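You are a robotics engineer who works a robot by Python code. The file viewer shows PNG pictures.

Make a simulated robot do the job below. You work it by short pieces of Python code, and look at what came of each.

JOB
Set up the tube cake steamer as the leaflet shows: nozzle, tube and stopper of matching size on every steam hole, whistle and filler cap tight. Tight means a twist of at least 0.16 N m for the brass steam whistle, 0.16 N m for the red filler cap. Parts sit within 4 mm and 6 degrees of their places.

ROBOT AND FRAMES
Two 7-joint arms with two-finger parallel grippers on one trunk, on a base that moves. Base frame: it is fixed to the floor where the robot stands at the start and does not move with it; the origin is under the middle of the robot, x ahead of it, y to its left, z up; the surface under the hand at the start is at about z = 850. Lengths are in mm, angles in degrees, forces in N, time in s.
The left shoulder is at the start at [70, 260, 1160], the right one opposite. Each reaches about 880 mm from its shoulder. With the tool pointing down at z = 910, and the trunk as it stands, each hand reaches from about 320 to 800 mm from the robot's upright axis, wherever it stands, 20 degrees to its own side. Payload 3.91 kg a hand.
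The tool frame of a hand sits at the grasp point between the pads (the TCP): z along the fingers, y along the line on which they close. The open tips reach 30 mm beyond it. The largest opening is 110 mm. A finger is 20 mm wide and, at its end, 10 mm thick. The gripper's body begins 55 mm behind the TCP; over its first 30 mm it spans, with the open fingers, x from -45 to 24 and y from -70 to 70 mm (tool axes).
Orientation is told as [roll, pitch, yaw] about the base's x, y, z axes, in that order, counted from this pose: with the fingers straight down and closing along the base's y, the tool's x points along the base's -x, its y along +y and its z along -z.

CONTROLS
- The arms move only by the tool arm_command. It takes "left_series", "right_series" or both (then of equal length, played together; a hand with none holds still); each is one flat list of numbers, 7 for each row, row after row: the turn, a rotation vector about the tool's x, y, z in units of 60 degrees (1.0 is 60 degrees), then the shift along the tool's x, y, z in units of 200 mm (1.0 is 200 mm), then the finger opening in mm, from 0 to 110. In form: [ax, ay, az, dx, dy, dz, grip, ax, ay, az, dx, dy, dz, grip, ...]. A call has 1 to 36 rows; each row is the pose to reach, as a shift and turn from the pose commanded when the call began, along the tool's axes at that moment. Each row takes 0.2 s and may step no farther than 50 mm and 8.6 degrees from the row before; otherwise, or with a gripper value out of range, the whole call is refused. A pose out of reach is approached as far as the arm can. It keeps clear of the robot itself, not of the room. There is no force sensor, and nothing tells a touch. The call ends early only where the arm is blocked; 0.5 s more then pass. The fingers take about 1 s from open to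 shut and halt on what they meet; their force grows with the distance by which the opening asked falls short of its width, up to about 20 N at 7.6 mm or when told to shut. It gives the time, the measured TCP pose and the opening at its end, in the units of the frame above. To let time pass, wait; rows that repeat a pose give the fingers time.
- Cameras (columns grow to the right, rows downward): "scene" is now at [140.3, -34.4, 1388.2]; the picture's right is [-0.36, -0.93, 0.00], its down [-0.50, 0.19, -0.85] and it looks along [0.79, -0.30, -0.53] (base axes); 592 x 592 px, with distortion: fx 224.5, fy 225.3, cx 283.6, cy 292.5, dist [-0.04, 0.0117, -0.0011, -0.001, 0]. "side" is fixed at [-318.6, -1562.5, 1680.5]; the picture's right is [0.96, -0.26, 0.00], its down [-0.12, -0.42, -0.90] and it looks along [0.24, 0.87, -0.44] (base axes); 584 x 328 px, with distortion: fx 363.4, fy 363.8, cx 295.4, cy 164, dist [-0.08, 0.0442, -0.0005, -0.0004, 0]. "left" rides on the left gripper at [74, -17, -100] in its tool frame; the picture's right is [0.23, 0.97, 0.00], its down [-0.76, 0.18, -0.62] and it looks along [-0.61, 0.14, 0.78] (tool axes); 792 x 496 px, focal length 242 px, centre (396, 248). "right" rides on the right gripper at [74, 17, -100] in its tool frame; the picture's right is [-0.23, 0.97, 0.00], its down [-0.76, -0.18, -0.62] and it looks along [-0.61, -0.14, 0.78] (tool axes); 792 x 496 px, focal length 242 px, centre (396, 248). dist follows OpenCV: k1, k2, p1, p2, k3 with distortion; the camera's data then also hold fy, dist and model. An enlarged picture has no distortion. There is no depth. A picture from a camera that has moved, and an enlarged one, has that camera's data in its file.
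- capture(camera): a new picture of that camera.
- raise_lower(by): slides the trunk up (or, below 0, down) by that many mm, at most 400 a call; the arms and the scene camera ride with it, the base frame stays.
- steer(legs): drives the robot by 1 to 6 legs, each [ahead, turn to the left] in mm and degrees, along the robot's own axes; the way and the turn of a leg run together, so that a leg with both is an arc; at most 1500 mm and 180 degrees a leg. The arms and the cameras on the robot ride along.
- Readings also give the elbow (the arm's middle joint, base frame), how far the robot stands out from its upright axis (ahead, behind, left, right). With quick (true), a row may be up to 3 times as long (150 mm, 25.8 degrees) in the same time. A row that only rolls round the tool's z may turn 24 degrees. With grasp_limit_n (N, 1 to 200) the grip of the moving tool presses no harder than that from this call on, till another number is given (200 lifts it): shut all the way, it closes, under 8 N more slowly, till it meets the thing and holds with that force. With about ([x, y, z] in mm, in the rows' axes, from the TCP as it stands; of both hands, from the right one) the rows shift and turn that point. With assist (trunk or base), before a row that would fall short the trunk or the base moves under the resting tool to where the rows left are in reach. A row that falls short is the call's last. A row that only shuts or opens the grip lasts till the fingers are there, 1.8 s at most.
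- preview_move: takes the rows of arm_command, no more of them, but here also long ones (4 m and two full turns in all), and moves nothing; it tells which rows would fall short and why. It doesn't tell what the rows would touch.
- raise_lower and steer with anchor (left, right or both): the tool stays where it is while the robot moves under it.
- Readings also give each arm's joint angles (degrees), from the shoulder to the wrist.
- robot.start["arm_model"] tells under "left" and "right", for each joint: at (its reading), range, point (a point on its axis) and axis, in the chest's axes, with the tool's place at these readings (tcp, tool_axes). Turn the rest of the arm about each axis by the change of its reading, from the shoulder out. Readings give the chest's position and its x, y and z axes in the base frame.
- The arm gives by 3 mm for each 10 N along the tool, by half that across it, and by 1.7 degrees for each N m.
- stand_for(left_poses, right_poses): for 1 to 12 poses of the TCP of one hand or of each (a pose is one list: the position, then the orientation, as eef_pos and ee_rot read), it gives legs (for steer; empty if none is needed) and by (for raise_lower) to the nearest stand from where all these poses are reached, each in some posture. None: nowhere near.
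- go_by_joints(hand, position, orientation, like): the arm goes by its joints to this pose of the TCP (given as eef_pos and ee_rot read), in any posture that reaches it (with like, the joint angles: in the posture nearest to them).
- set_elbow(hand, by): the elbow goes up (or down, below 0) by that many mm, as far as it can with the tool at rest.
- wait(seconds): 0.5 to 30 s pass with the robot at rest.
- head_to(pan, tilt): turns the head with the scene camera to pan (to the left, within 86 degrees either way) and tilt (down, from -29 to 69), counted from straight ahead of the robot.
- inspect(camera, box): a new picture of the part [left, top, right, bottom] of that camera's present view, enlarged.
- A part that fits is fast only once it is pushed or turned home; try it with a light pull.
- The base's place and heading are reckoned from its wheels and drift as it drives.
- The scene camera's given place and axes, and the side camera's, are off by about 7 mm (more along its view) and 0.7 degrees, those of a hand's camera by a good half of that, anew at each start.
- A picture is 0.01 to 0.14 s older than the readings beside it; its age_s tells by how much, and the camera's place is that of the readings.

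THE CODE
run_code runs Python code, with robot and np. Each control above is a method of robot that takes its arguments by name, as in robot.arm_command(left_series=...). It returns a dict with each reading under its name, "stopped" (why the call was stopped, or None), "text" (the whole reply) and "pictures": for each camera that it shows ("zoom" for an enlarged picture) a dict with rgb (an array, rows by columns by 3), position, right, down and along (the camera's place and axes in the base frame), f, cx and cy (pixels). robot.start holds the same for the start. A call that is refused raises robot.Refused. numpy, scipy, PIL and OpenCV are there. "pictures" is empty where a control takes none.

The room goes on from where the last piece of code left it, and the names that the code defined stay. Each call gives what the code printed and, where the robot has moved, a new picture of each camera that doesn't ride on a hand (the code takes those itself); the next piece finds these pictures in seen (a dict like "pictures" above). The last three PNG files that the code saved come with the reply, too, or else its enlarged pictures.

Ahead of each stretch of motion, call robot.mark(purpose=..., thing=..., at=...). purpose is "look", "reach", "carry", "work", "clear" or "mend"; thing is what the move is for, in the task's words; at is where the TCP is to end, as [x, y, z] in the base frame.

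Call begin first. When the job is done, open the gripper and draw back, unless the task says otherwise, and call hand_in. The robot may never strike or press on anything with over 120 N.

Request:
begin()

```text
The code runs in /workdir/runs/start0.
t: 0.0
left_eef_pos: [362.2, 135.2, 1212.5]
left_ee_rot: [0.0, -0.1, 0.0]
left_width: 110.4
left_joint angles: [141.7, 22.7, -90.4, 117.4, -83.7, 51.2, -172.3]
left_elbow: [293.8, 377.4, 1441.9]
right_eef_pos: [577.8, -294.4, 1137.0]
right_ee_rot: [0.0, 0.0, 0.0]
right_width: 110.1
right_joint angles: [132.0, 23.2, -126.5, 76.9, -83.6, 40.7, 133.4]
right_elbow: [348.3, -384.8, 1383.8]
trunk travel left (down, up): [-670.0, 270.0]
robot x, y, heading: [-4.5, -0.2, -0.0]
stands out: [632.0, 284.0, 435.0, 470.0]
chest position: [-0.5, 0.1, 1159.8]
chest axes: [[1.0, 0.0, -0.0002], [0.0, 1.0, 0.0], [0.0002, 0.0, 1.0]]
head pan, tilt: [-20.9, 32.2]
at 0 s; pictures: scene, side
```

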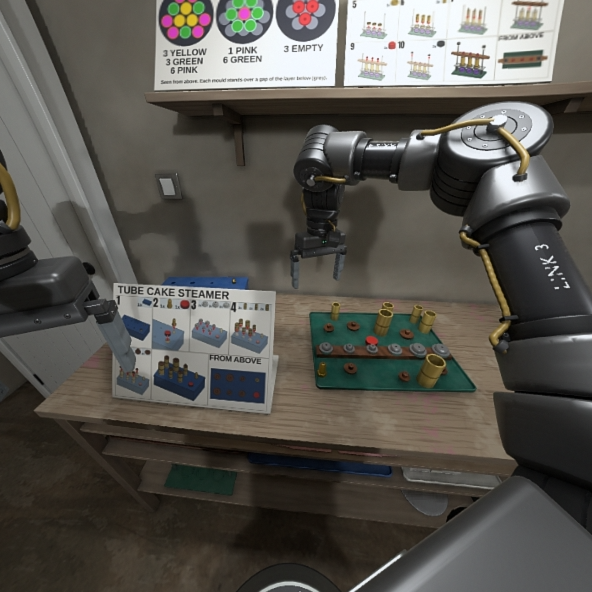

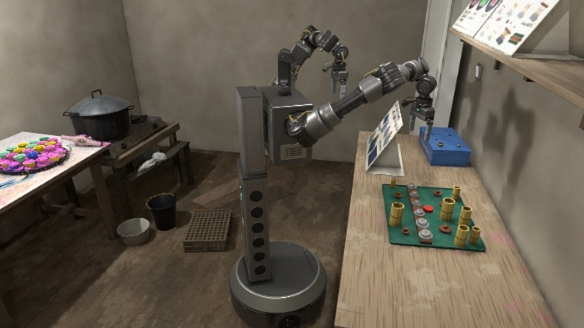

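```python
from PIL import Image
import cv2, json
print(robot.start.keys())
print(robot.start['arm_model'])
r=robot.inspect(camera='scene', box=[105,275,285,420])
print(r['text'])
Image.fromarray(r['pictures']['zoom']['rgb']).save('a.png')
r2=robot.inspect(camera='scene', box=[300,290,480,400])
Image.fromarray(r2['pictures']['zoom']['rgb']).save('b.png')
r3=robot.inspect(camera='side', box=[350,100,510,260])
Image.fromarray(r3['pictures']['zoom']['rgb']).save('c.png')
print({k:v for k,v in r['pictures']['zoom'].items() if k!='rgb'}, r['pictures']['zoom']['rgb'].shape)
```

```text
dict_keys(['stopped', 'text', 't', 'left_eef_pos', 'left_ee_rot', 'left_width', 'left_joint angles', 'left_elbow', 'right_eef_pos', 'right_ee_rot', 'right_width', 'right_joint angles', 'right_elbow', 'trunk travel left (down, up)', 'robot x, y, heading', 'stands out', 'chest position', 'chest axes', 'head pan, tilt', 'pictures', 'arm_model'])
{'left': {'at': [141.71, 22.65, -90.45, 117.38, -83.65, 51.24, -172.35], 'range': [[-66.0, 170.0], [-23.0, 147.0], [-147.0, 147.0], [2.0, 144.0], [-84.0, 84.0], [-115.0, 115.0], [-172.0, 172.0]], 'point': [[69.8, 187.8, 0.1], [69.8, 260.2, 0.1], [134.7, 303.9, 82.3], [293.7, 377.3, 283.4], [302.4, 143.5, 291.6], [362.3, 135.5, 243.1], [362.3, 135.5, 188.1]], 'axis': [[0.0, -1.0, 0.0], [-0.785, 0.0, 0.6195], [-0.5717, -0.3852, -0.7245], [0.7831, 0.0072, -0.6218], [-0.6202, 0.0824, -0.7801], [0.132, 0.9913, -0.0002], [-0.0005, 0.0002, 1.0]], 'slides': [False, False, False, False, False, False, False], 'tcp': [362.4, 135.5, 53.1], 'tool_axes': [[-1.0, -0.0012, -0.0005], [-0.0012, 1.0, -0.0002], [0.0005, -0.0002, -1.0]]}, 'right': {'at': [132.03, 23.2, -126.51, 76.85, -83.65, 40.66, 133.35], 'range': [[-66.0, 170.0], [-23.0, 147.0], [-147.0, 147.0], [2.0, 144.0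], [-84.0, 84.0], [-115.0, 115.0], [-172.0, 172.0]], 'point': [[69.8, -187.7, 0.1], [69.8, -260.1, 0.1], [147.3, -304.8, 70.0], [347.8, -386.2, 225.9], [543.1, -257.2, 226.6], [577.8, -293.9, 167.8], [577.8, -293.9, 112.8]], 'axis': [[0.0, -1.0, 0.0], [0.6696, 0.0, -0.7427], [0.6827, -0.3939, 0.6155], [-0.3641, 0.5469, 0.7539], [0.5207, -0.5516, 0.6517], [0.7272, 0.6864, 0.0], [0.0, -0.0001, -1.0]], 'slides': [False, False, False, False, False, False, False], 'tcp': [577.8, -293.9, -22.2], 'tool_axes': [[-1.0, 0.0001, 0.0], [0.0001, 1.0, -0.0001], [0.0, -0.0001, -1.0]]}}
3.20 times; it has an f, cx and cy of its own
{'position': array([ 140.3,  -34.4, 1388.2]), 'right': array([-0.3572, -0.934 ,  0.    ]), 'down': array([-0.4978,  0.1903, -0.8462]), 'along': array([ 0.7903, -0.3022, -0.5329]), 'f': 718.4, 'cx': 587.2, 'cy': 114.4, 'age_s': 0.047} (592, 592, 3)
at 0 s; pictures: a.png, b.png, c.png
```

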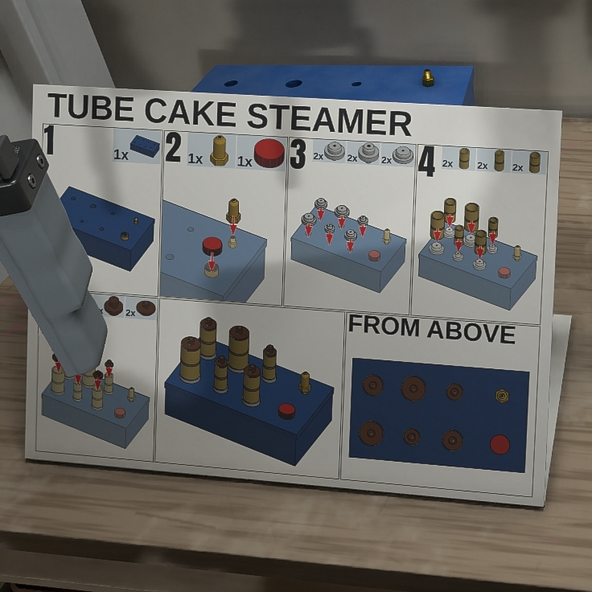

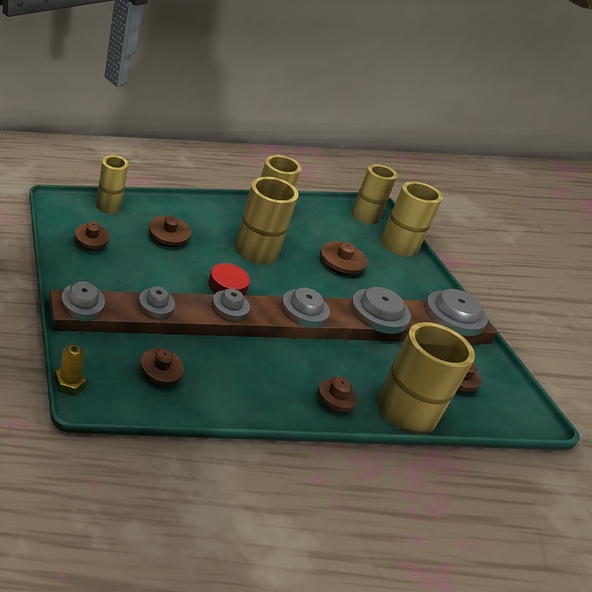

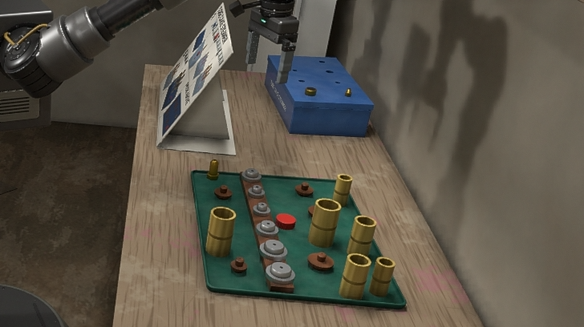

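```python
def zoom(cam, box, name=None):
    r=robot.inspect(camera=cam, box=box)
    p=r['pictures']['zoom']
    if name: Image.fromarray(p['rgb']).save(name)
    return p
zA=zoom('scene',[110,295,200,385],'a.png')
zB=zoom('scene',[188,290,278,380],'b.png')
zC=zoom('scene',[150,340,275,415],'c.png')
```

```text
at 0 s; pictures: a.png, b.png, c.png
```

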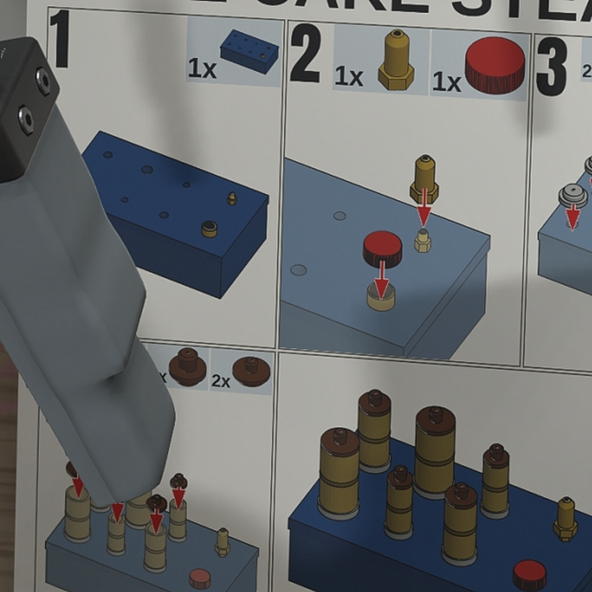

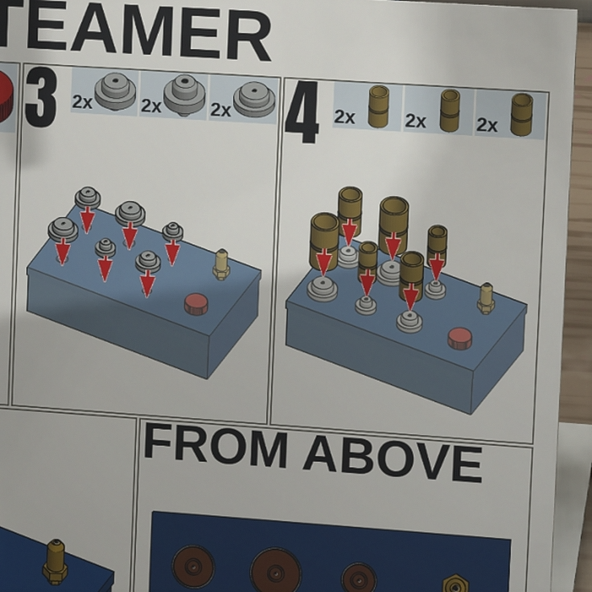

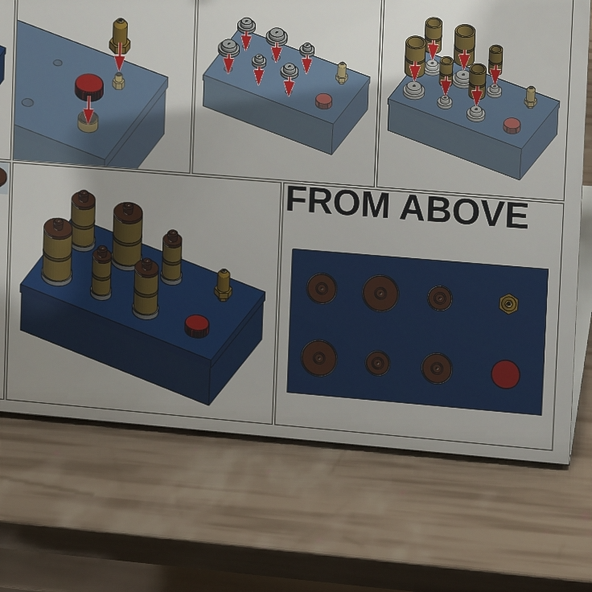

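```python
cL=robot.capture(camera='left')['pictures']['left']
cR=robot.capture(camera='right')['pictures']['right']
Image.fromarray(cL['rgb']).save('a.png')
Image.fromarray(cR['rgb']).save('b.png')
for c in (cL,cR): print({k:v for k,v in c.items() if k!='rgb'})
zs=zoom('side',[400,110,490,180],'c.png')
```

```text
{'position': array([ 287.8,  118.4, 1312.8]), 'right': array([-0.2282,  0.9737,  0.0013]), 'down': array([0.7613, 0.1776, 0.6236]), 'along': array([ 0.607 ,  0.1433, -0.7817]), 'f': 241.5, 'cx': 396.0, 'cy': 248.0, 'age_s': 0.039}
{'position': array([ 504.1, -275.9, 1237.1]), 'right': array([0.2273, 0.9738, 0.    ]), 'down': array([ 0.7623, -0.1779,  0.6224]), 'along': array([ 0.6061, -0.1415, -0.7827]), 'f': 241.5, 'cx': 396.0, 'cy': 248.0, 'age_s': 0.035}
at 0 s; pictures: a.png, b.png, c.png
```

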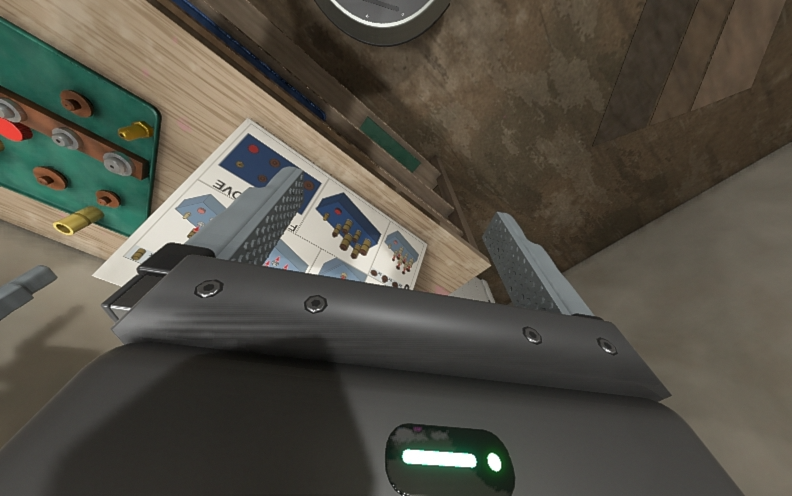

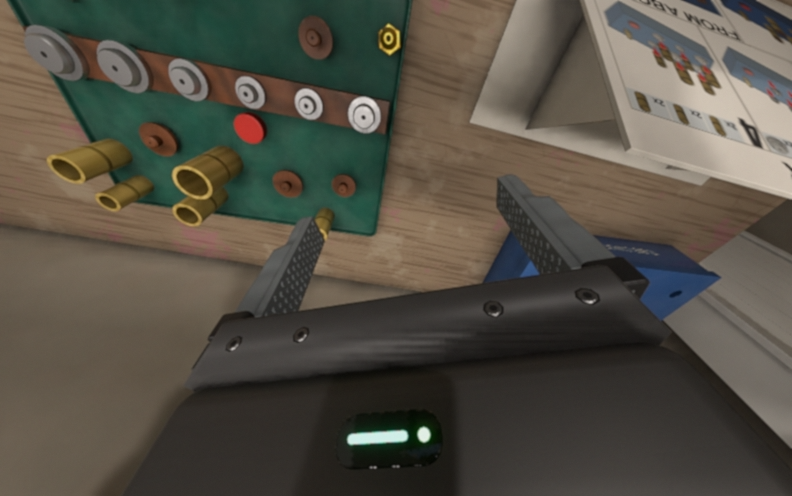

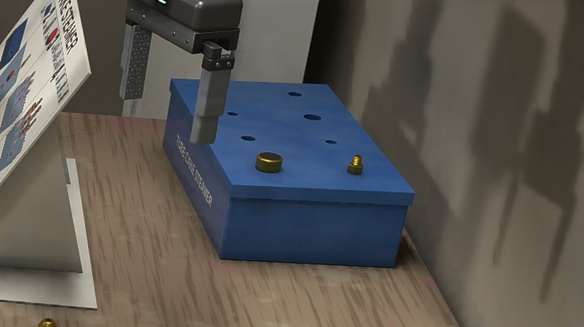

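```python
from scipy.spatial.transform import Rotation as Rot
def ray(p,u,v):
    f=p['f']; fy=p.get('fy',f)
    x=(u-p['cx'])/f; y=(v-p['cy'])/fy
    if p.get('dist') is not None:
        K=np.eye(3)
        q=cv2.undistortPoints(np.array([[[x,y]]],dtype=np.float64),K,np.array(p['dist'],dtype=np.float64))
        x,y=q[0,0]
    d=np.array(p['along'])+x*np.array(p['right'])+y*np.array(p['down'])
    return np.array(p['position'],float), d/np.linalg.norm(d)
def onz(p,u,v,z):
    o,d=ray(p,u,v); return o+d*(z-o[2])/d[2]
def proj(p,X):
    X=np.atleast_2d(np.array(X,float))-np.array(p['position'])
    z=X@np.array(p['along']); x=X@np.array(p['right'])/z; y=X@np.array(p['down'])/z
    if p.get('dist') is not None:
        k1,k2,p1,p2,k3=p['dist']; r2=x*x+y*y; rad=1+k1*r2+k2*r2**2+k3*r2**3
        x,y=x*rad+2*p1*x*y+p2*(r2+2*x*x), y*rad+p1*(r2+2*y*y)+2*p2*x*y
    return np.squeeze(np.c_[p['cx']+p['f']*x, p['cy']+p.get('fy',p['f'])*y])
def tri(*obs):
    A=np.zeros((3,3));b=np.zeros(3);R=[]
    for p,u,v in obs:
        o,d=ray(p,u,v); M=np.eye(3)-np.outer(d,d); A+=M;b+=M@o;R.append((o,d))
    X=np.linalg.solve(A,b)
    return X,[round(float(np.linalg.norm(np.cross(X-o,d))),1) for o,d in R]
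np.set_printoptions(precision=1,suppress=True,linewidth=150)
zT=r2['pictures']['zoom']; zS=r3['pictures']['zoom']; zL=r['pictures']['zoom']
print(robot.start['pictures']['scene'].keys())
# whistle top, red cap
print('cap',tri((zT,229,275),(zS,286,218),(cR,248,130)))
print('whistle top',tri((zT,73,348),(zS,214,160),(cR,389,39)))
print('stud',tri((zL,428,70),(zs,358,156)))
for nm,(u,v) in dict(fl=(234,185),fr=(415,192),bl=(170,79),br=(329,85)).items(): print(nm,onz(zs,u,v,925))
print(onz(zs,221,258,850),onz(zs,396,267,850))
zR1=zoom('right',[20,0,420,250],'a.png')
zT2=zoom('scene',[305,295,395,385],'b.png')
zT3=zoom('scene',[370,295,460,385],'c.png')
```

```text
dict_keys(['position', 'right', 'down', 'along', 'f', 'cx', 'cy', 'fy', 'dist', 'model', 'age_s', 'rgb'])
cap (array([ 538.5, -496.5,  869.6]), [2.3, 4.3, 2.5])
whistle top (array([ 490.2, -281.9,  901.3]), [1.8, 3.4, 2.5])
stud (array([ 953. , -130.6,  960.1]), [5.1, 5.1])
fl [834.3 -87.  925. ]
fr [1018.4 -157.6  925. ]
bl [961. 240. 925.]
br [1148.7  165.   925. ]
[ 811.6 -116.7  850. ] [ 987.2 -188.5  850. ]
at 0 s; pictures: a.png, b.png, c.png
```

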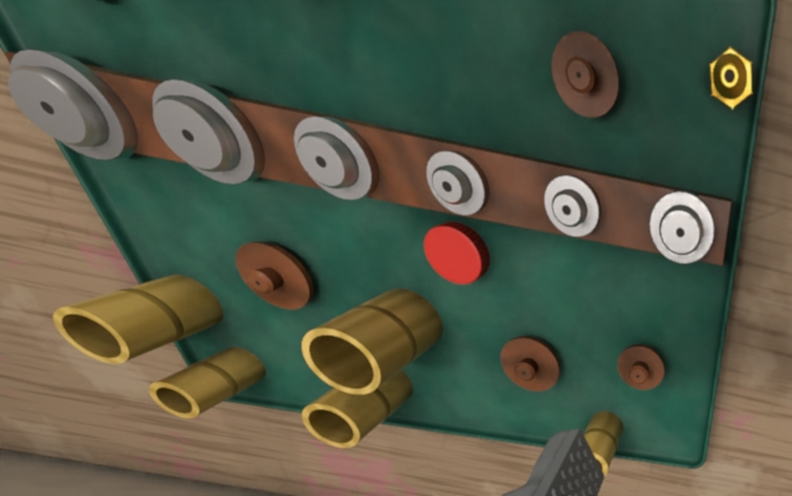

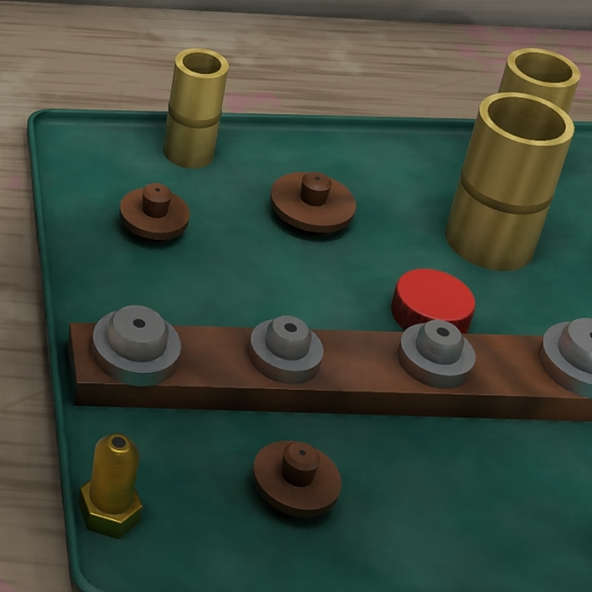

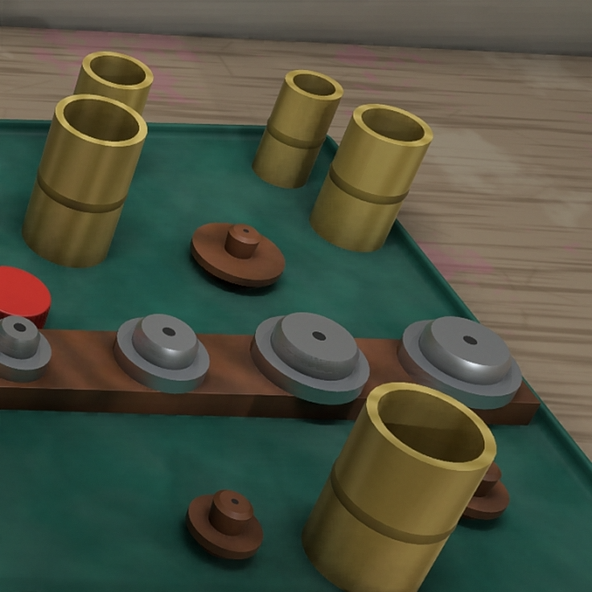

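```python
S0=robot.start['pictures']['scene']; D0=robot.start['pictures']['side']
a=onz(S0,36,411,850); b=onz(S0,515,460,850)
print(a,b,np.degrees(np.arctan2(*(a-b)[[1,0]])))
a2=onz(D0,358,131,850); b2=onz(D0,335,327,850); print(a2,b2,np.degrees(np.arctan2(*(a2-b2)[[1,0]])))
for nm,uv in dict(tl=(33,186),tr=(392,193),br=(578,438),bl=(53,428)).items(): print('tray',nm,onz(zT,*uv,858))
print('leaflet bottom',onz(zL,25,461,850),onz(zL,545,507,850))
print('leaflet top right',tri((zL,561,110),(zS,232,46),(cR,632,151)))
print('leaflet top left',tri((zL,33,84),(zS,222,2)))
def planview(p,z,x0,x1,y0,y1,s=1.0,ang=0):
    xs=np.arange(x1,x0,-1/s); ys=np.arange(y1,y0,-1/s)
    Y,X=np.meshgrid(ys,xs)
    c,sn=np.cos(np.radians(ang)),np.sin(np.radians(ang))
    P=np.c_[(c*X-sn*Y).ravel(),(sn*X+c*Y).ravel(),np.full(X.size,z)]
    uv=proj(p,P).astype(np.float32)
    return cv2.remap(p['rgb'],uv[:,0].reshape(X.shape),uv[:,1].reshape(X.shape),cv2.INTER_CUBIC)
Image.fromarray(planview(S0,850,200,1200,-800,800,0.6,-21)).save('a.png')
Image.fromarray(planview(D0,850,200,1200,-800,800,0.6,-21)).save('b.png')
```

```text
[641.  433.8 850. ] [ 149.9 -558.4  850. ] 63.66484344233343
[649.5 447.3 850. ] [ -32.6 -928.8  850. ] 63.633983577479675
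tray tl [ 756.1 -381.9  858. ]
tray tr [ 588.1 -782.   858. ]
tray br [ 289.1 -646.1  858. ]
tray bl [ 451.5 -247.2  858. ]
leaflet bottom [614.7 263.3 850. ] [ 431.9 -111.9  850. ]
leaflet top right (array([ 563.6, -175.2, 1121.8]), [8.9, 10.2, 1.8])
leaflet top left (array([ 754. ,  196.8, 1112.9]), [4.9, 4.9])
at 0 s; pictures: a.png, b.png
```

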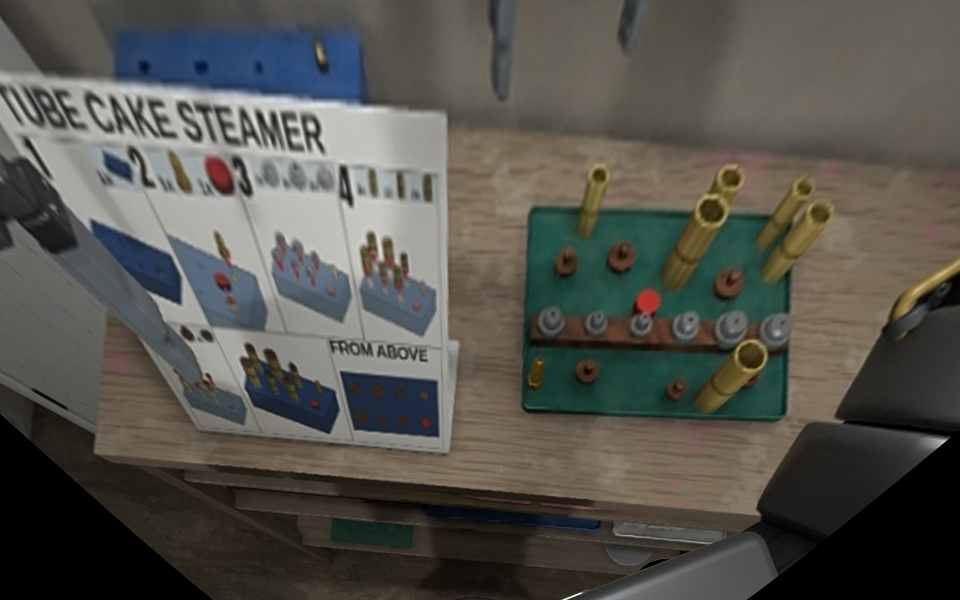

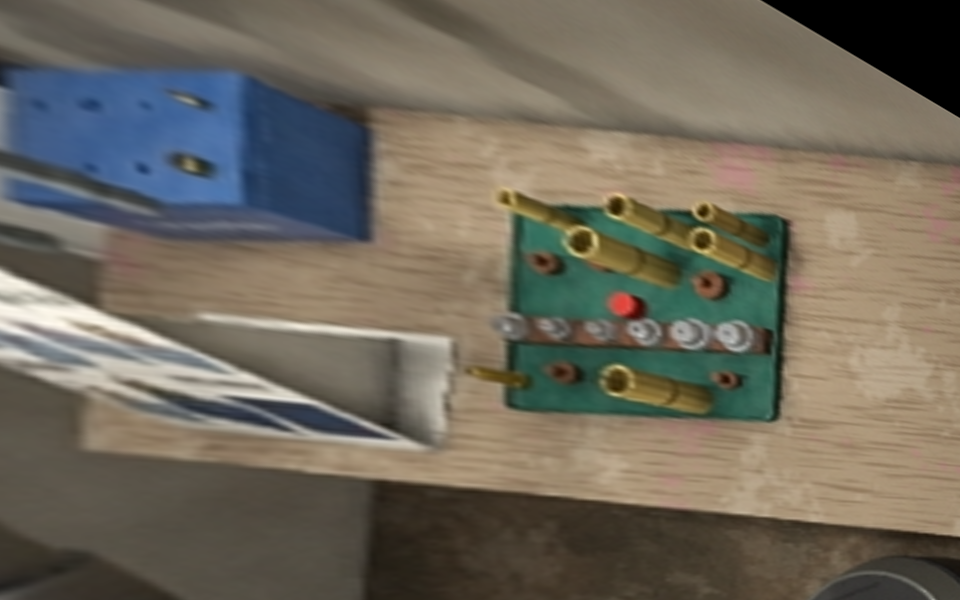

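```python
TH=np.radians(-26.3)
RT=np.array([[np.cos(TH),-np.sin(TH),0],[np.sin(TH),np.cos(TH),0],[0,0,1]])  # table->base
def T(X): return np.array(X)@RT
def B(X): return np.array(X)@RT.T
X,e=tri((S0,146,94),(D0,450,28)); print('shelf corner',T(X),e)
X,e=tri((S0,168,186),(D0,478,71)); print('switch',T(X),e)
z1=zoom('side',[200,200,380,327],'a.png')
z2=zoom('side',[220,20,460,200],'b.png')
z3=zoom('scene',[40,380,340,592],'c.png')
for nm,(u,v) in dict(fl=(234,185),fr=(415,192),bl=(170,79),br=(329,85)).items(): print(nm,T(onz(zs,u,v,935)))
print(T(onz(zs,221,258,850)),T(onz(zs,396,267,850)))
```

```text
shelf corner [ 796.3  422.  1513.3] [4.3, 4.3]
switch [ 999.9  543.  1289. ] [5.2, 5.2]
fl [781.5 267.4 935. ]
fr [975.2 285.4 935. ]
bl [750.6 612.  935. ]
br [949.4 627.8 935. ]
[779.3 255.  850. ] [968.5 268.4 850. ]
at 0 s; pictures: a.png, b.png, c.png
```

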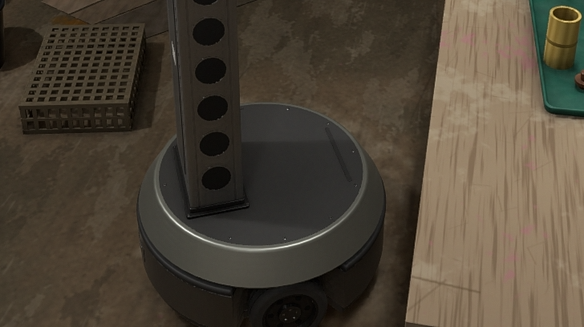

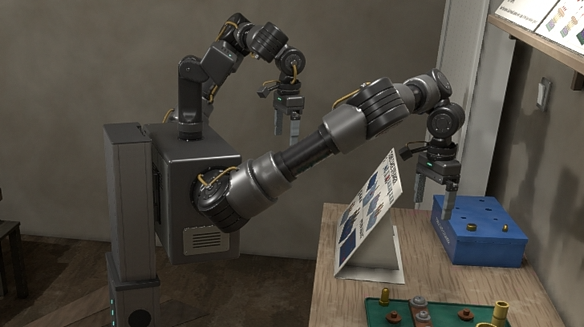

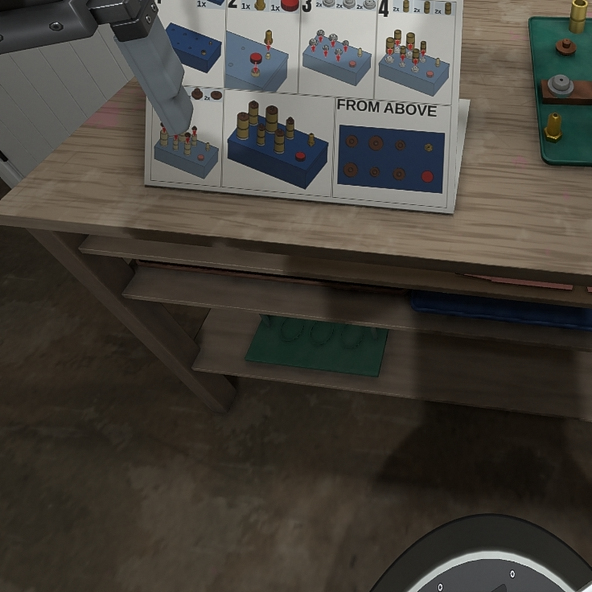

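```python
print('leg foot',T(onz(z3,232,406,0)),T(onz(z3,222,413,0)))
for z in (150,200,250,300): print('low shelf',z,T(onz(z3,193,368,z)),T(onz(z3,480,410,z)))
print('base',[ (z,onz(z1,137,215,z),onz(z1,385,205,z)) for z in (200,)])
H0={}
for nm,uv in dict(B1=(295,94),B2=(313,117),B3=(331,142),F2=(232,114),F3=(248,138),stud=(355,172),neck=(268,168)).items():
    H0[nm]=T(onz(zs,*uv,943)); print(nm,H0[nm])
print('tri B1',T(tri((zs,295,94),(zL,231,83))[0]),T(tri((zs,313,117),(zL,294,84))[0]),T(tri((zs,331,142),(zL,356,84))[0]))
obs=dict(
 nM1=[(zT2,139,323),(zR1,680,233),(zS,251,170)],
 nS1=[(zT2,290,327),(zR1,567,210),(zS,256,186)],
 nS2=[(zT2,443,332),(zR1,448,187),(zS,262,203)],
 nM2=[(zT3,169,331),(zR1,320,161),(zS,268,222)],
 nL1=[(zT3,319,336),(zR1,188,135),(zS,274,243)],
 nL2=[(zT3,470,340),(zR1,47,107),(zS,281,267)],
 tS1=[(zT2,201,63),(zS,344,177)],
 tM1=[(zT2,542,67),(zR1,332,423),(zS,357,260)],
 tL1=[(zT2,526,117),(zR1,341,361),(zS,327,205)],
 tS2=[(zT3,313,85),(zR1,175,398),(zS,385,261)],
 tM2=[(zT3,392,126),(zR1,92,335),(zS,364,221)],
 tL2=[(zT3,431,425),(zS,221,213)],
 sS1=[(zT2,157,190),(zR1,639,374),(zS,304,183)],
 sM1=[(zT2,317,179),(zR1,524,369)],
 sL1=[(zT3,246,231),(zR1,259,282),(zS,321,254)],
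 sM2=[(zT2,302,453),(zR1,578,75),(zS,223,186)],
 sS2=[(zT3,235,501),(zS,239,258)],
 cap=[(zT2,434,293),(zR1,455,255),(zS,286,218)],
 wh=[(zT2,118,441),(zR1,730,76),(zS,214,160)])
P0={}
for k,o in obs.items():
    X,e=tri(*o); P0[k]=X; print(k,T(X),e)
```

```text
leg foot [403.7 641.6   0. ] [390.2 657.9   0. ]
low shelf 150 [425.6 697.6 150. ] [418.1  55.9 150. ]
low shelf 200 [414.1 670.7 200. ] [406.9  54.9 200. ]
low shelf 250 [402.6 643.8 250. ] [395.7  53.9 250. ]
low shelf 300 [391.1 616.9 300. ] [384.5  52.9 300. ]
base [(200, array([-277.2,   -7.3,  200. ]), array([ 258. , -122.5,  200. ]))]
B1 [895.1 561.8 943. ]
B2 [902.3 482.2 943. ]
B3 [907.7 401.3 943. ]
F2 [807.1 474.  943. ]
F3 [814.1 395.9 943. ]
stud [916.4 312.1 943. ]
neck [822.3 305.5 943. ]
tri B1 [892.7 558.7 939. ] [899.4 478.7 938.7] [905.4 399.4 938.8]
nM1 [645.4 -51.5 891.3] [2.7, 1.7, 3.6]
nS1 [ 649.1 -122.4  891.2] [2.3, 1.9, 3.8]
nS2 [ 653.3 -193.4  891.4] [2.9, 2.1, 4.7]
nM2 [ 657.2 -264.8  891.6] [2.5, 2.5, 4.8]
nL1 [ 660.8 -335.8  891. ] [2.2, 2.3, 4.2]
nL2 [ 665.1 -408.1  889.7] [1.7, 2.8, 3.6]
tS1 [828.8 -96.6 917. ] [3.8, 3.8]
tM1 [ 843.6 -308.2  884.9] [25.2, 9.2, 32.6]
tL1 [ 763.1 -253.4  936.7] [1.5, 2.3, 3.2]
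tS2 [ 836.3 -396.9  916.6] [2.6, 3.3, 5.0]
tM2 [ 772.7 -384.   961.9] [25.0, 10.6, 34.2]
tL2 [ 562.2 -323.6  939.1] [0.6, 0.6]
sS1 [756.7 -69.7 879.8] [2.4, 2.8, 4.5]
sM1 [ 769.6 -157.6  881.1] [0.2, 0.2]
sL1 [ 747.6 -337.7  879.1] [1.4, 2.2, 3.3]
sM2 [ 581.9 -118.9  882.4] [1.8, 1.8, 3.3]
sS2 [ 612.2 -298.4  824.6] [0.3, 0.3]
cap [ 702.  -205.7  868.9] [1.8, 3.4, 5.1]
wh [564.2 -36.2 901.5] [2.1, 2.7, 3.6]
at 0 s; pictures: none, as the robot has not moved
```

```python
obs['tM1']=[(zT2,542,67),(zR1,332,423),(zS,364,221)]
obs['tM2']=[(zT3,392,126),(zR1,92,335),(zS,357,260)]
obs['sX']=[(zT3,490,467),(zS,239,258)]
for k in ('tM1','tM2','sX'):
    X,e=tri(*obs[k]); P0[k]=X; print(k,T(X),e)
P0['sS2']=onz(zT3,235,501,881); print(T(P0['sS2']))
zS2=zoom('side',[395,185,492,255],'a.png')
zS3=zoom('side',[385,170,482,225],'b.png')
zR2=zoom('right',[230,0,430,125],'c.png')
```

```text
tM1 [ 825.7 -282.4  925.8] [1.5, 3.0, 3.9]
tM2 [ 786.3 -414.8  926.2] [2.3, 2.2, 2.7]
sX [ 596.3 -383.7  881.7] [2.5, 2.5]
[ 564.7 -265.3  881. ]
at 0 s; pictures: a.png, b.png, c.png
```

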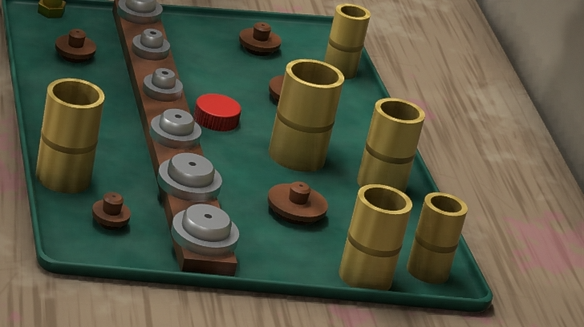

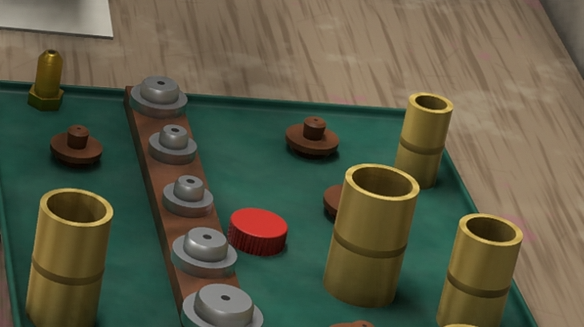

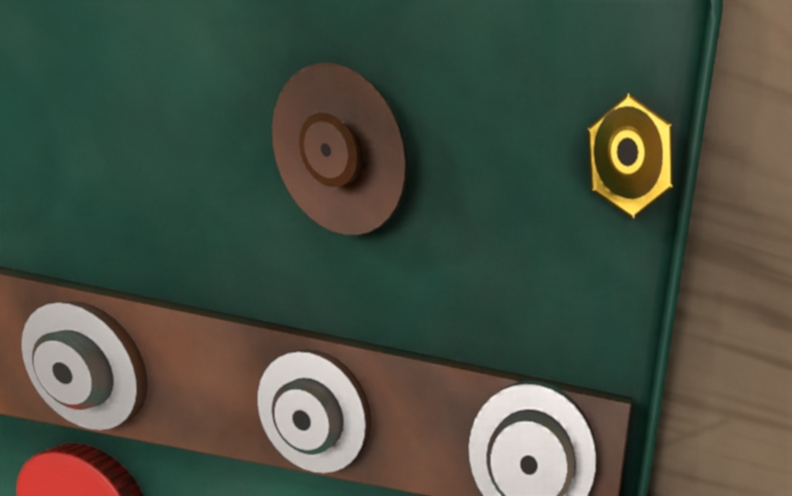

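```python
from PIL import ImageDraw
def patch(p,C,half=35,s=4,ang=-26.3):
    # top view around base point C, table-aligned (up=+u, left=+v)
    n=int(2*half*s); g=(half-(np.arange(n)+0.5)/s)
    V,U=np.meshgrid(g,g); c,sn=np.cos(np.radians(ang)),np.sin(np.radians(ang))
    P=np.c_[C[0]+(c*U-sn*V).ravel(),C[1]+(sn*U+c*V).ravel(),np.full(U.size,C[2])]
    uv=proj(p,P).astype(np.float32)
    return cv2.remap(p['rgb'],uv[:,0].reshape(n,n),uv[:,1].reshape(n,n),cv2.INTER_CUBIC)
def grid(ims,cols,labels=None,s=4,ticks=True):
    h,w=ims[0].shape[:2]; rows=(len(ims)+cols-1)//cols
    G=Image.new('RGB',(cols*w,rows*h))
    for i,im in enumerate(ims):
        I=Image.fromarray(im); d=ImageDraw.Draw(I)
        if ticks:
            for k in range(-10,11):
                d.line([(w/2+k*5*s,h/2-(5 if k%2==0 else 2)),(w/2+k*5*s,h/2+(5 if k%2==0 else 2))],fill=(255,255,0))
                d.line([(w/2-(5 if k%2==0 else 2),h/2+k*5*s),(w/2+(5 if k%2==0 else 2),h/2+k*5*s)],fill=(255,255,0))
        if labels: d.text((3,3),labels[i],fill=(255,255,255))
        G.paste(I,((i%cols)*w,(i//cols)*h))
    return G
ims=[];lab=[]
for k,p in [('sS1',zT2),('sM1',zT2),('sL1',zT3),('sM2',zT2),('sS2',zT3),('sX',zS2)]:
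    C=P0[k].copy(); C[2]=868; ims.append(patch(p,C)); lab.append(k)
for k,p in [('nM1',zT2),('nS1',zT2),('nL1',zT3)]:
    C=P0[k].copy(); C[2]=879; ims.append(patch(p,C)); lab.append(k)
for k,p in [('tS1',zT2),('tM2',zT3),('tL1',zT2),('cap',zT2)]:
    ims.append(patch(p,P0[k])); lab.append(k)
C=P0['wh'].copy(); C[2]=865; ims.append(patch(zR2,C)); lab.append('wh')
grid(ims,5,lab).save('a.png')
```

```text
at 0 s; pictures: a.png
```

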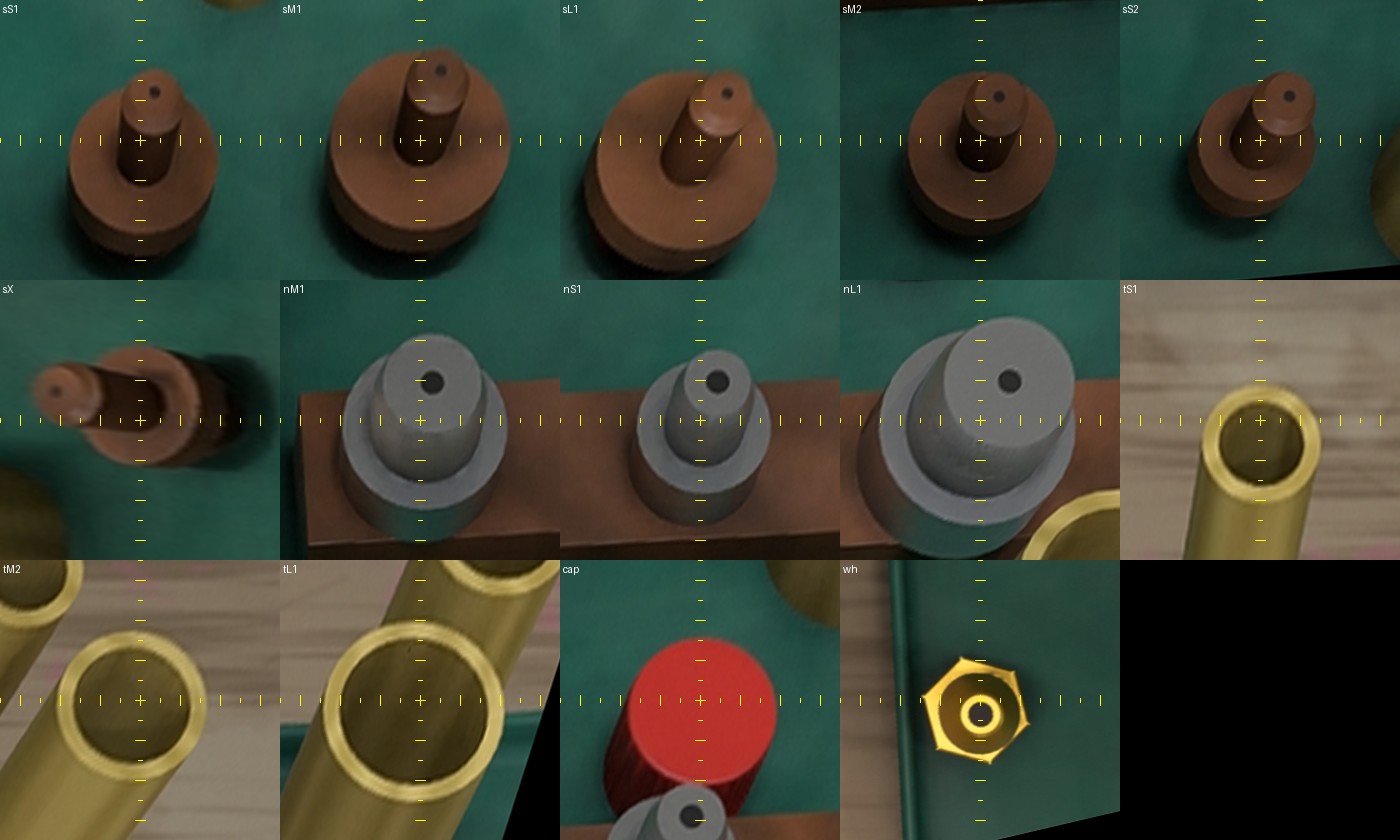

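```python
P={k:P0[k].copy() for k in P0 if k[0]!='s'}
P.update(sM1=P0['sS1'],sL1=P0['sM1'],sL2=P0['sL1'],sM2=P0['sM2'],sS1=P0['sS2'],sS2=P0['sX'])
HT=dict(B1=(893,559),B2=(899,479),B3=(905,399),F1=(799,552),F2=(805,472),F3=(812,394),stud=(914,310),neck=(820,304))
AM=robot.start['arm_model']
def fk(q,hand='right',full=False):
    m=AM[hand]; R=np.eye(3); t=np.zeros(3); pts=[]
    for i in range(7):
        a=np.array(m['axis'][i]); a=a/np.linalg.norm(a); p=np.array(m['point'][i])
        pts.append(R@p+t)
        Ri=Rot.from_rotvec(a*np.radians(q[i]-m['at'][i])).as_matrix()
        t=R@(p-Ri@p)+t; R=R@Ri
    tcp=R@np.array(m['tcp'])+t; Rt=R@np.array(m['tool_axes']).T
    return (tcp,Rt,np.array(pts)) if full else (tcp,Rt)
R0=np.diag([-1.,1,-1])
def rpy2R(rpy): return Rot.from_euler('xyz',rpy,degrees=True).as_matrix()@R0
def R2rpy(R): return Rot.from_matrix(R@R0.T).as_euler('xyz',degrees=True)
from scipy.optimize import least_squares
def ik(pos,R,q0,hand='right',w=0.002):
    lo,hi=np.array(AM[hand]['range']).T
    def f(q):
        p,Rt=fk(q,hand)
        return np.r_[p-pos,200*Rot.from_matrix(Rt@R.T).as_rotvec(),w*(q-q0)]
    s=least_squares(f,np.clip(q0,lo+.01,hi-.01),bounds=(lo,hi),max_nfev=80)
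    return s.x,np.linalg.norm(s.fun[:6])
qR=np.array(robot.start['right_joint angles'])
print(fk(qR,full=True))
# max wrist reach from shoulder
m=AM['right']; sh=np.array(m['point'][1])
best=0
for q4 in np.arange(2,60,2.):
  for q5 in np.arange(-84,85,4.):
    q=qR.copy(); q[3]=q4;q[4]=q5
    d=np.linalg.norm(fk(q,full=True)[2][5]-sh)
    if d>best: best=d;arg=(q4,q5)
print(best,arg)
def pose6(uvz,yawT=0,pitch=0): return [*map(float,B(uvz)),0.,float(pitch),float(yawT-26.3)]
ps=[pose6([*HT['B1'],985],30),pose6([*HT['F1'],985],30),pose6([665,-408,905],-45),pose6([748,-338,900],-45),pose6([564,-36,900],-10),pose6([565,-265,900],-45)]
try: print(robot.stand_for(right_poses=ps)['text'])
except Exception as e: print(e)
try: print(robot.stand_for(right_poses=ps[:2])['text'])
except Exception as e: print(e)
```

```text
(array([ 577.7, -293.5,  -22.6]), array([[-1., -0., -0.],
       [-0.,  1.,  0.],
       [ 0.,  0., -1.]]), array([[  69.8, -187.7,    0.1],
       [  69.8, -260.1,    0.1],
       [ 147.3, -304.8,   70. ],
       [ 347.9, -386.2,  225.8],
       [ 543.1, -257. ,  226.3],
       [ 577.8, -293.7,  167.4],
       [ 577.8, -293.6,  112.4]]))
690.7531335286961 (np.float64(10.0), np.float64(0.0))
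legs: None
by: None
legs: [[0.0, 56.3], [540.8, 0.0], [0.0, -26.3]]
by: 0.0
at 0 s; pictures: scene, side
```

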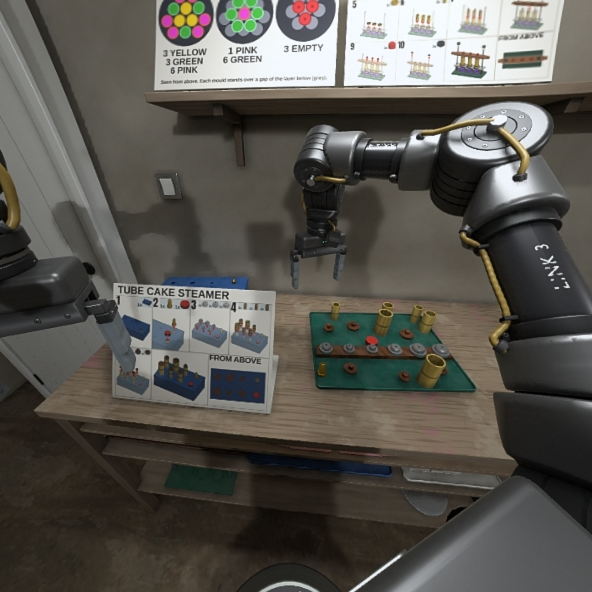

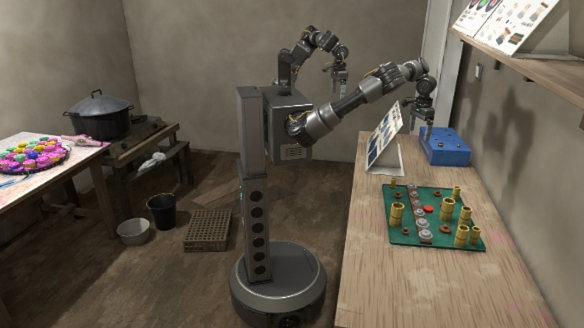

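```python
print('back edge scene',T(onz(zT,0,131,850)),T(onz(zT,592,160,850)),T(onz(zL,580,119,850)))
print('back edge side',T(onz(zs,404,228,850)),T(onz(zs,458,327,850)),T(onz(zS,484,327,850)))
print('back edge hand',T(onz(cR,0,224,850)),T(onz(cR,240,268,850)),T(onz(cR,470,305,850)))
g1=zoom('side',[385,45,482,150],'a.png')
g2=zoom('scene',[270,120,440,290],'b.png')
g3=zoom('scene',[140,80,290,230],'c.png')
```

```text
back edge scene [980.8  37.1 850. ] [ 983.1 -739.9  850. ] [978.9 120.2 850. ]
back edge side [1001.8  379.8  850. ] [999.2 131.1 850. ] [ 995.8 -457.9  850. ]
back edge hand [ 988.4 -699.   850. ] [1006.3 -274.2  850. ] [1010.2  269.6  850. ]
at 0 s; pictures: a.png, b.png, c.png
```

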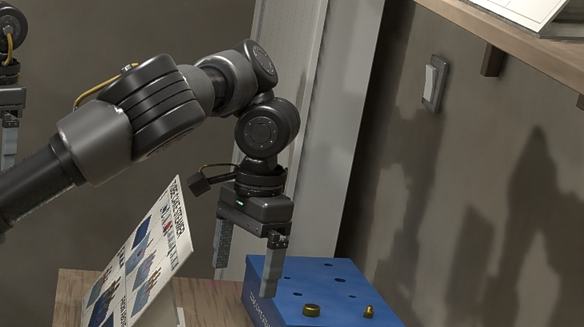

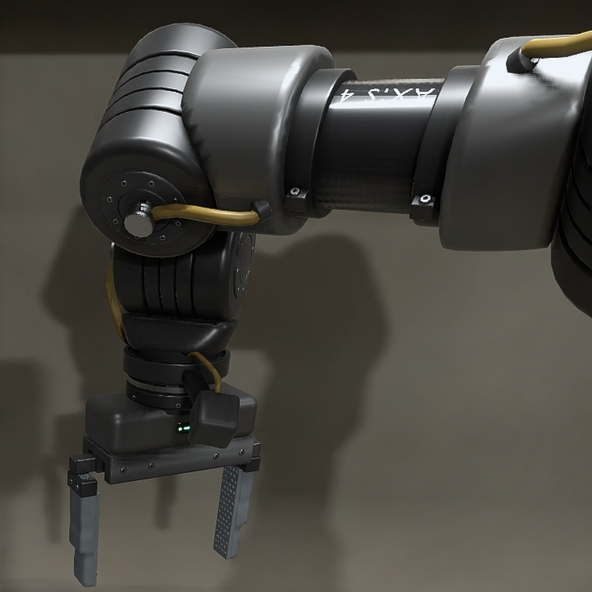

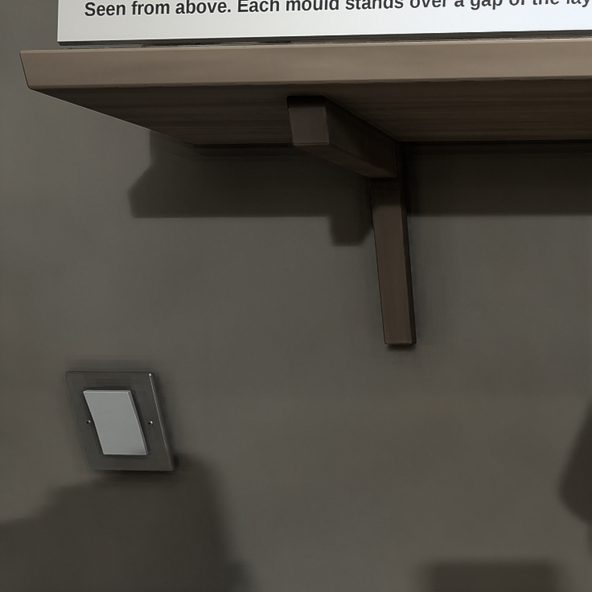

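```python
X,e=tri((g3,400,345),(g1,490,76)); print('bracket bottom',T(X),e)
X,e=tri((g3,120,420),(g1,432,83)); print('switch',T(X),e)
def Rz(a): 
    a=np.radians(a); return np.array([[np.cos(a),-np.sin(a),0],[np.sin(a),np.cos(a),0],[0,0,1]])
def rows_for(p0,R0_,poses,grip):
    out=[]
    for i,(p,R) in enumerate(poses):
        g=grip[i] if np.ndim(grip) else grip
        out+= [*(np.degrees(Rot.from_matrix(R0_.T@R).as_rotvec())/60), *(R0_.T@(p-p0)/200), g]
    return [float(x) for x in out]
pc=np.array(robot.start['right_eef_pos']); Rc=rpy2R(robot.start['right_ee_rot'])
def virt(uvz,yawT,pitch,st):
    u0,v0,th,zs_=st
    p=Rz(-th)@(np.array(uvz,float)-[u0,v0,0])+[-4.5,-0.2,1160-zs_]
    return p,rpy2R([0,pitch,yawT-th])
def test(st,seq):
    r=robot.preview_move(right_series=rows_for(pc,Rc,[virt(*s,st) for s in seq],50))
    return r
st=(88,240,65,1220)
print(st, 'shoulder',np.array(st[:2])+(Rz(st[2])@[69.3,-260,0])[:2])
seq=[([820,304,1050],20,0),([820,304,975],20,0),([820,304,1050],20,0),([780,0,1050],0,0),([665,-408,1000],-30,0),([665,-408,908],-30,0),([665,-408,1000],-30,0),([780,0,1050],0,0),([893,559,1030],20,0),([893,559,975],20,0)]
r=test(st,seq); print(r)
```

```text
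bracket bottom [ 997.6  259.7 1352.6] [5.1, 5.1]
switch [1000.2  540.5 1287.9] [4.3, 4.3]
(88, 240, 65, 1220) shoulder [352.9 192.9]
{'stopped': None, 'text': 'right hand would fall short: row 1, 2, 3, 4, 5, 6, 7, 8, 9, 10 (row 1: joint 3, 5 at its end (1 is at the shoulder); short by 123.0 mm and 13.0 degrees; another posture of the arm reaches the last pose; with assist the robot looks for a place from which the rows are in reach)', 'right hand would fall short': 'row 1, 2, 3, 4, 5, 6, 7, 8, 9, 10 (row 1: joint 3, 5 at its end (1 is at the shoulder); short by 123.0 mm and 13.0 degrees; another posture of the arm reaches the last pose; with assist the robot looks for a place from which the rows are in reach)', 'pictures': {}}
at 0 s; pictures: scene, side
```

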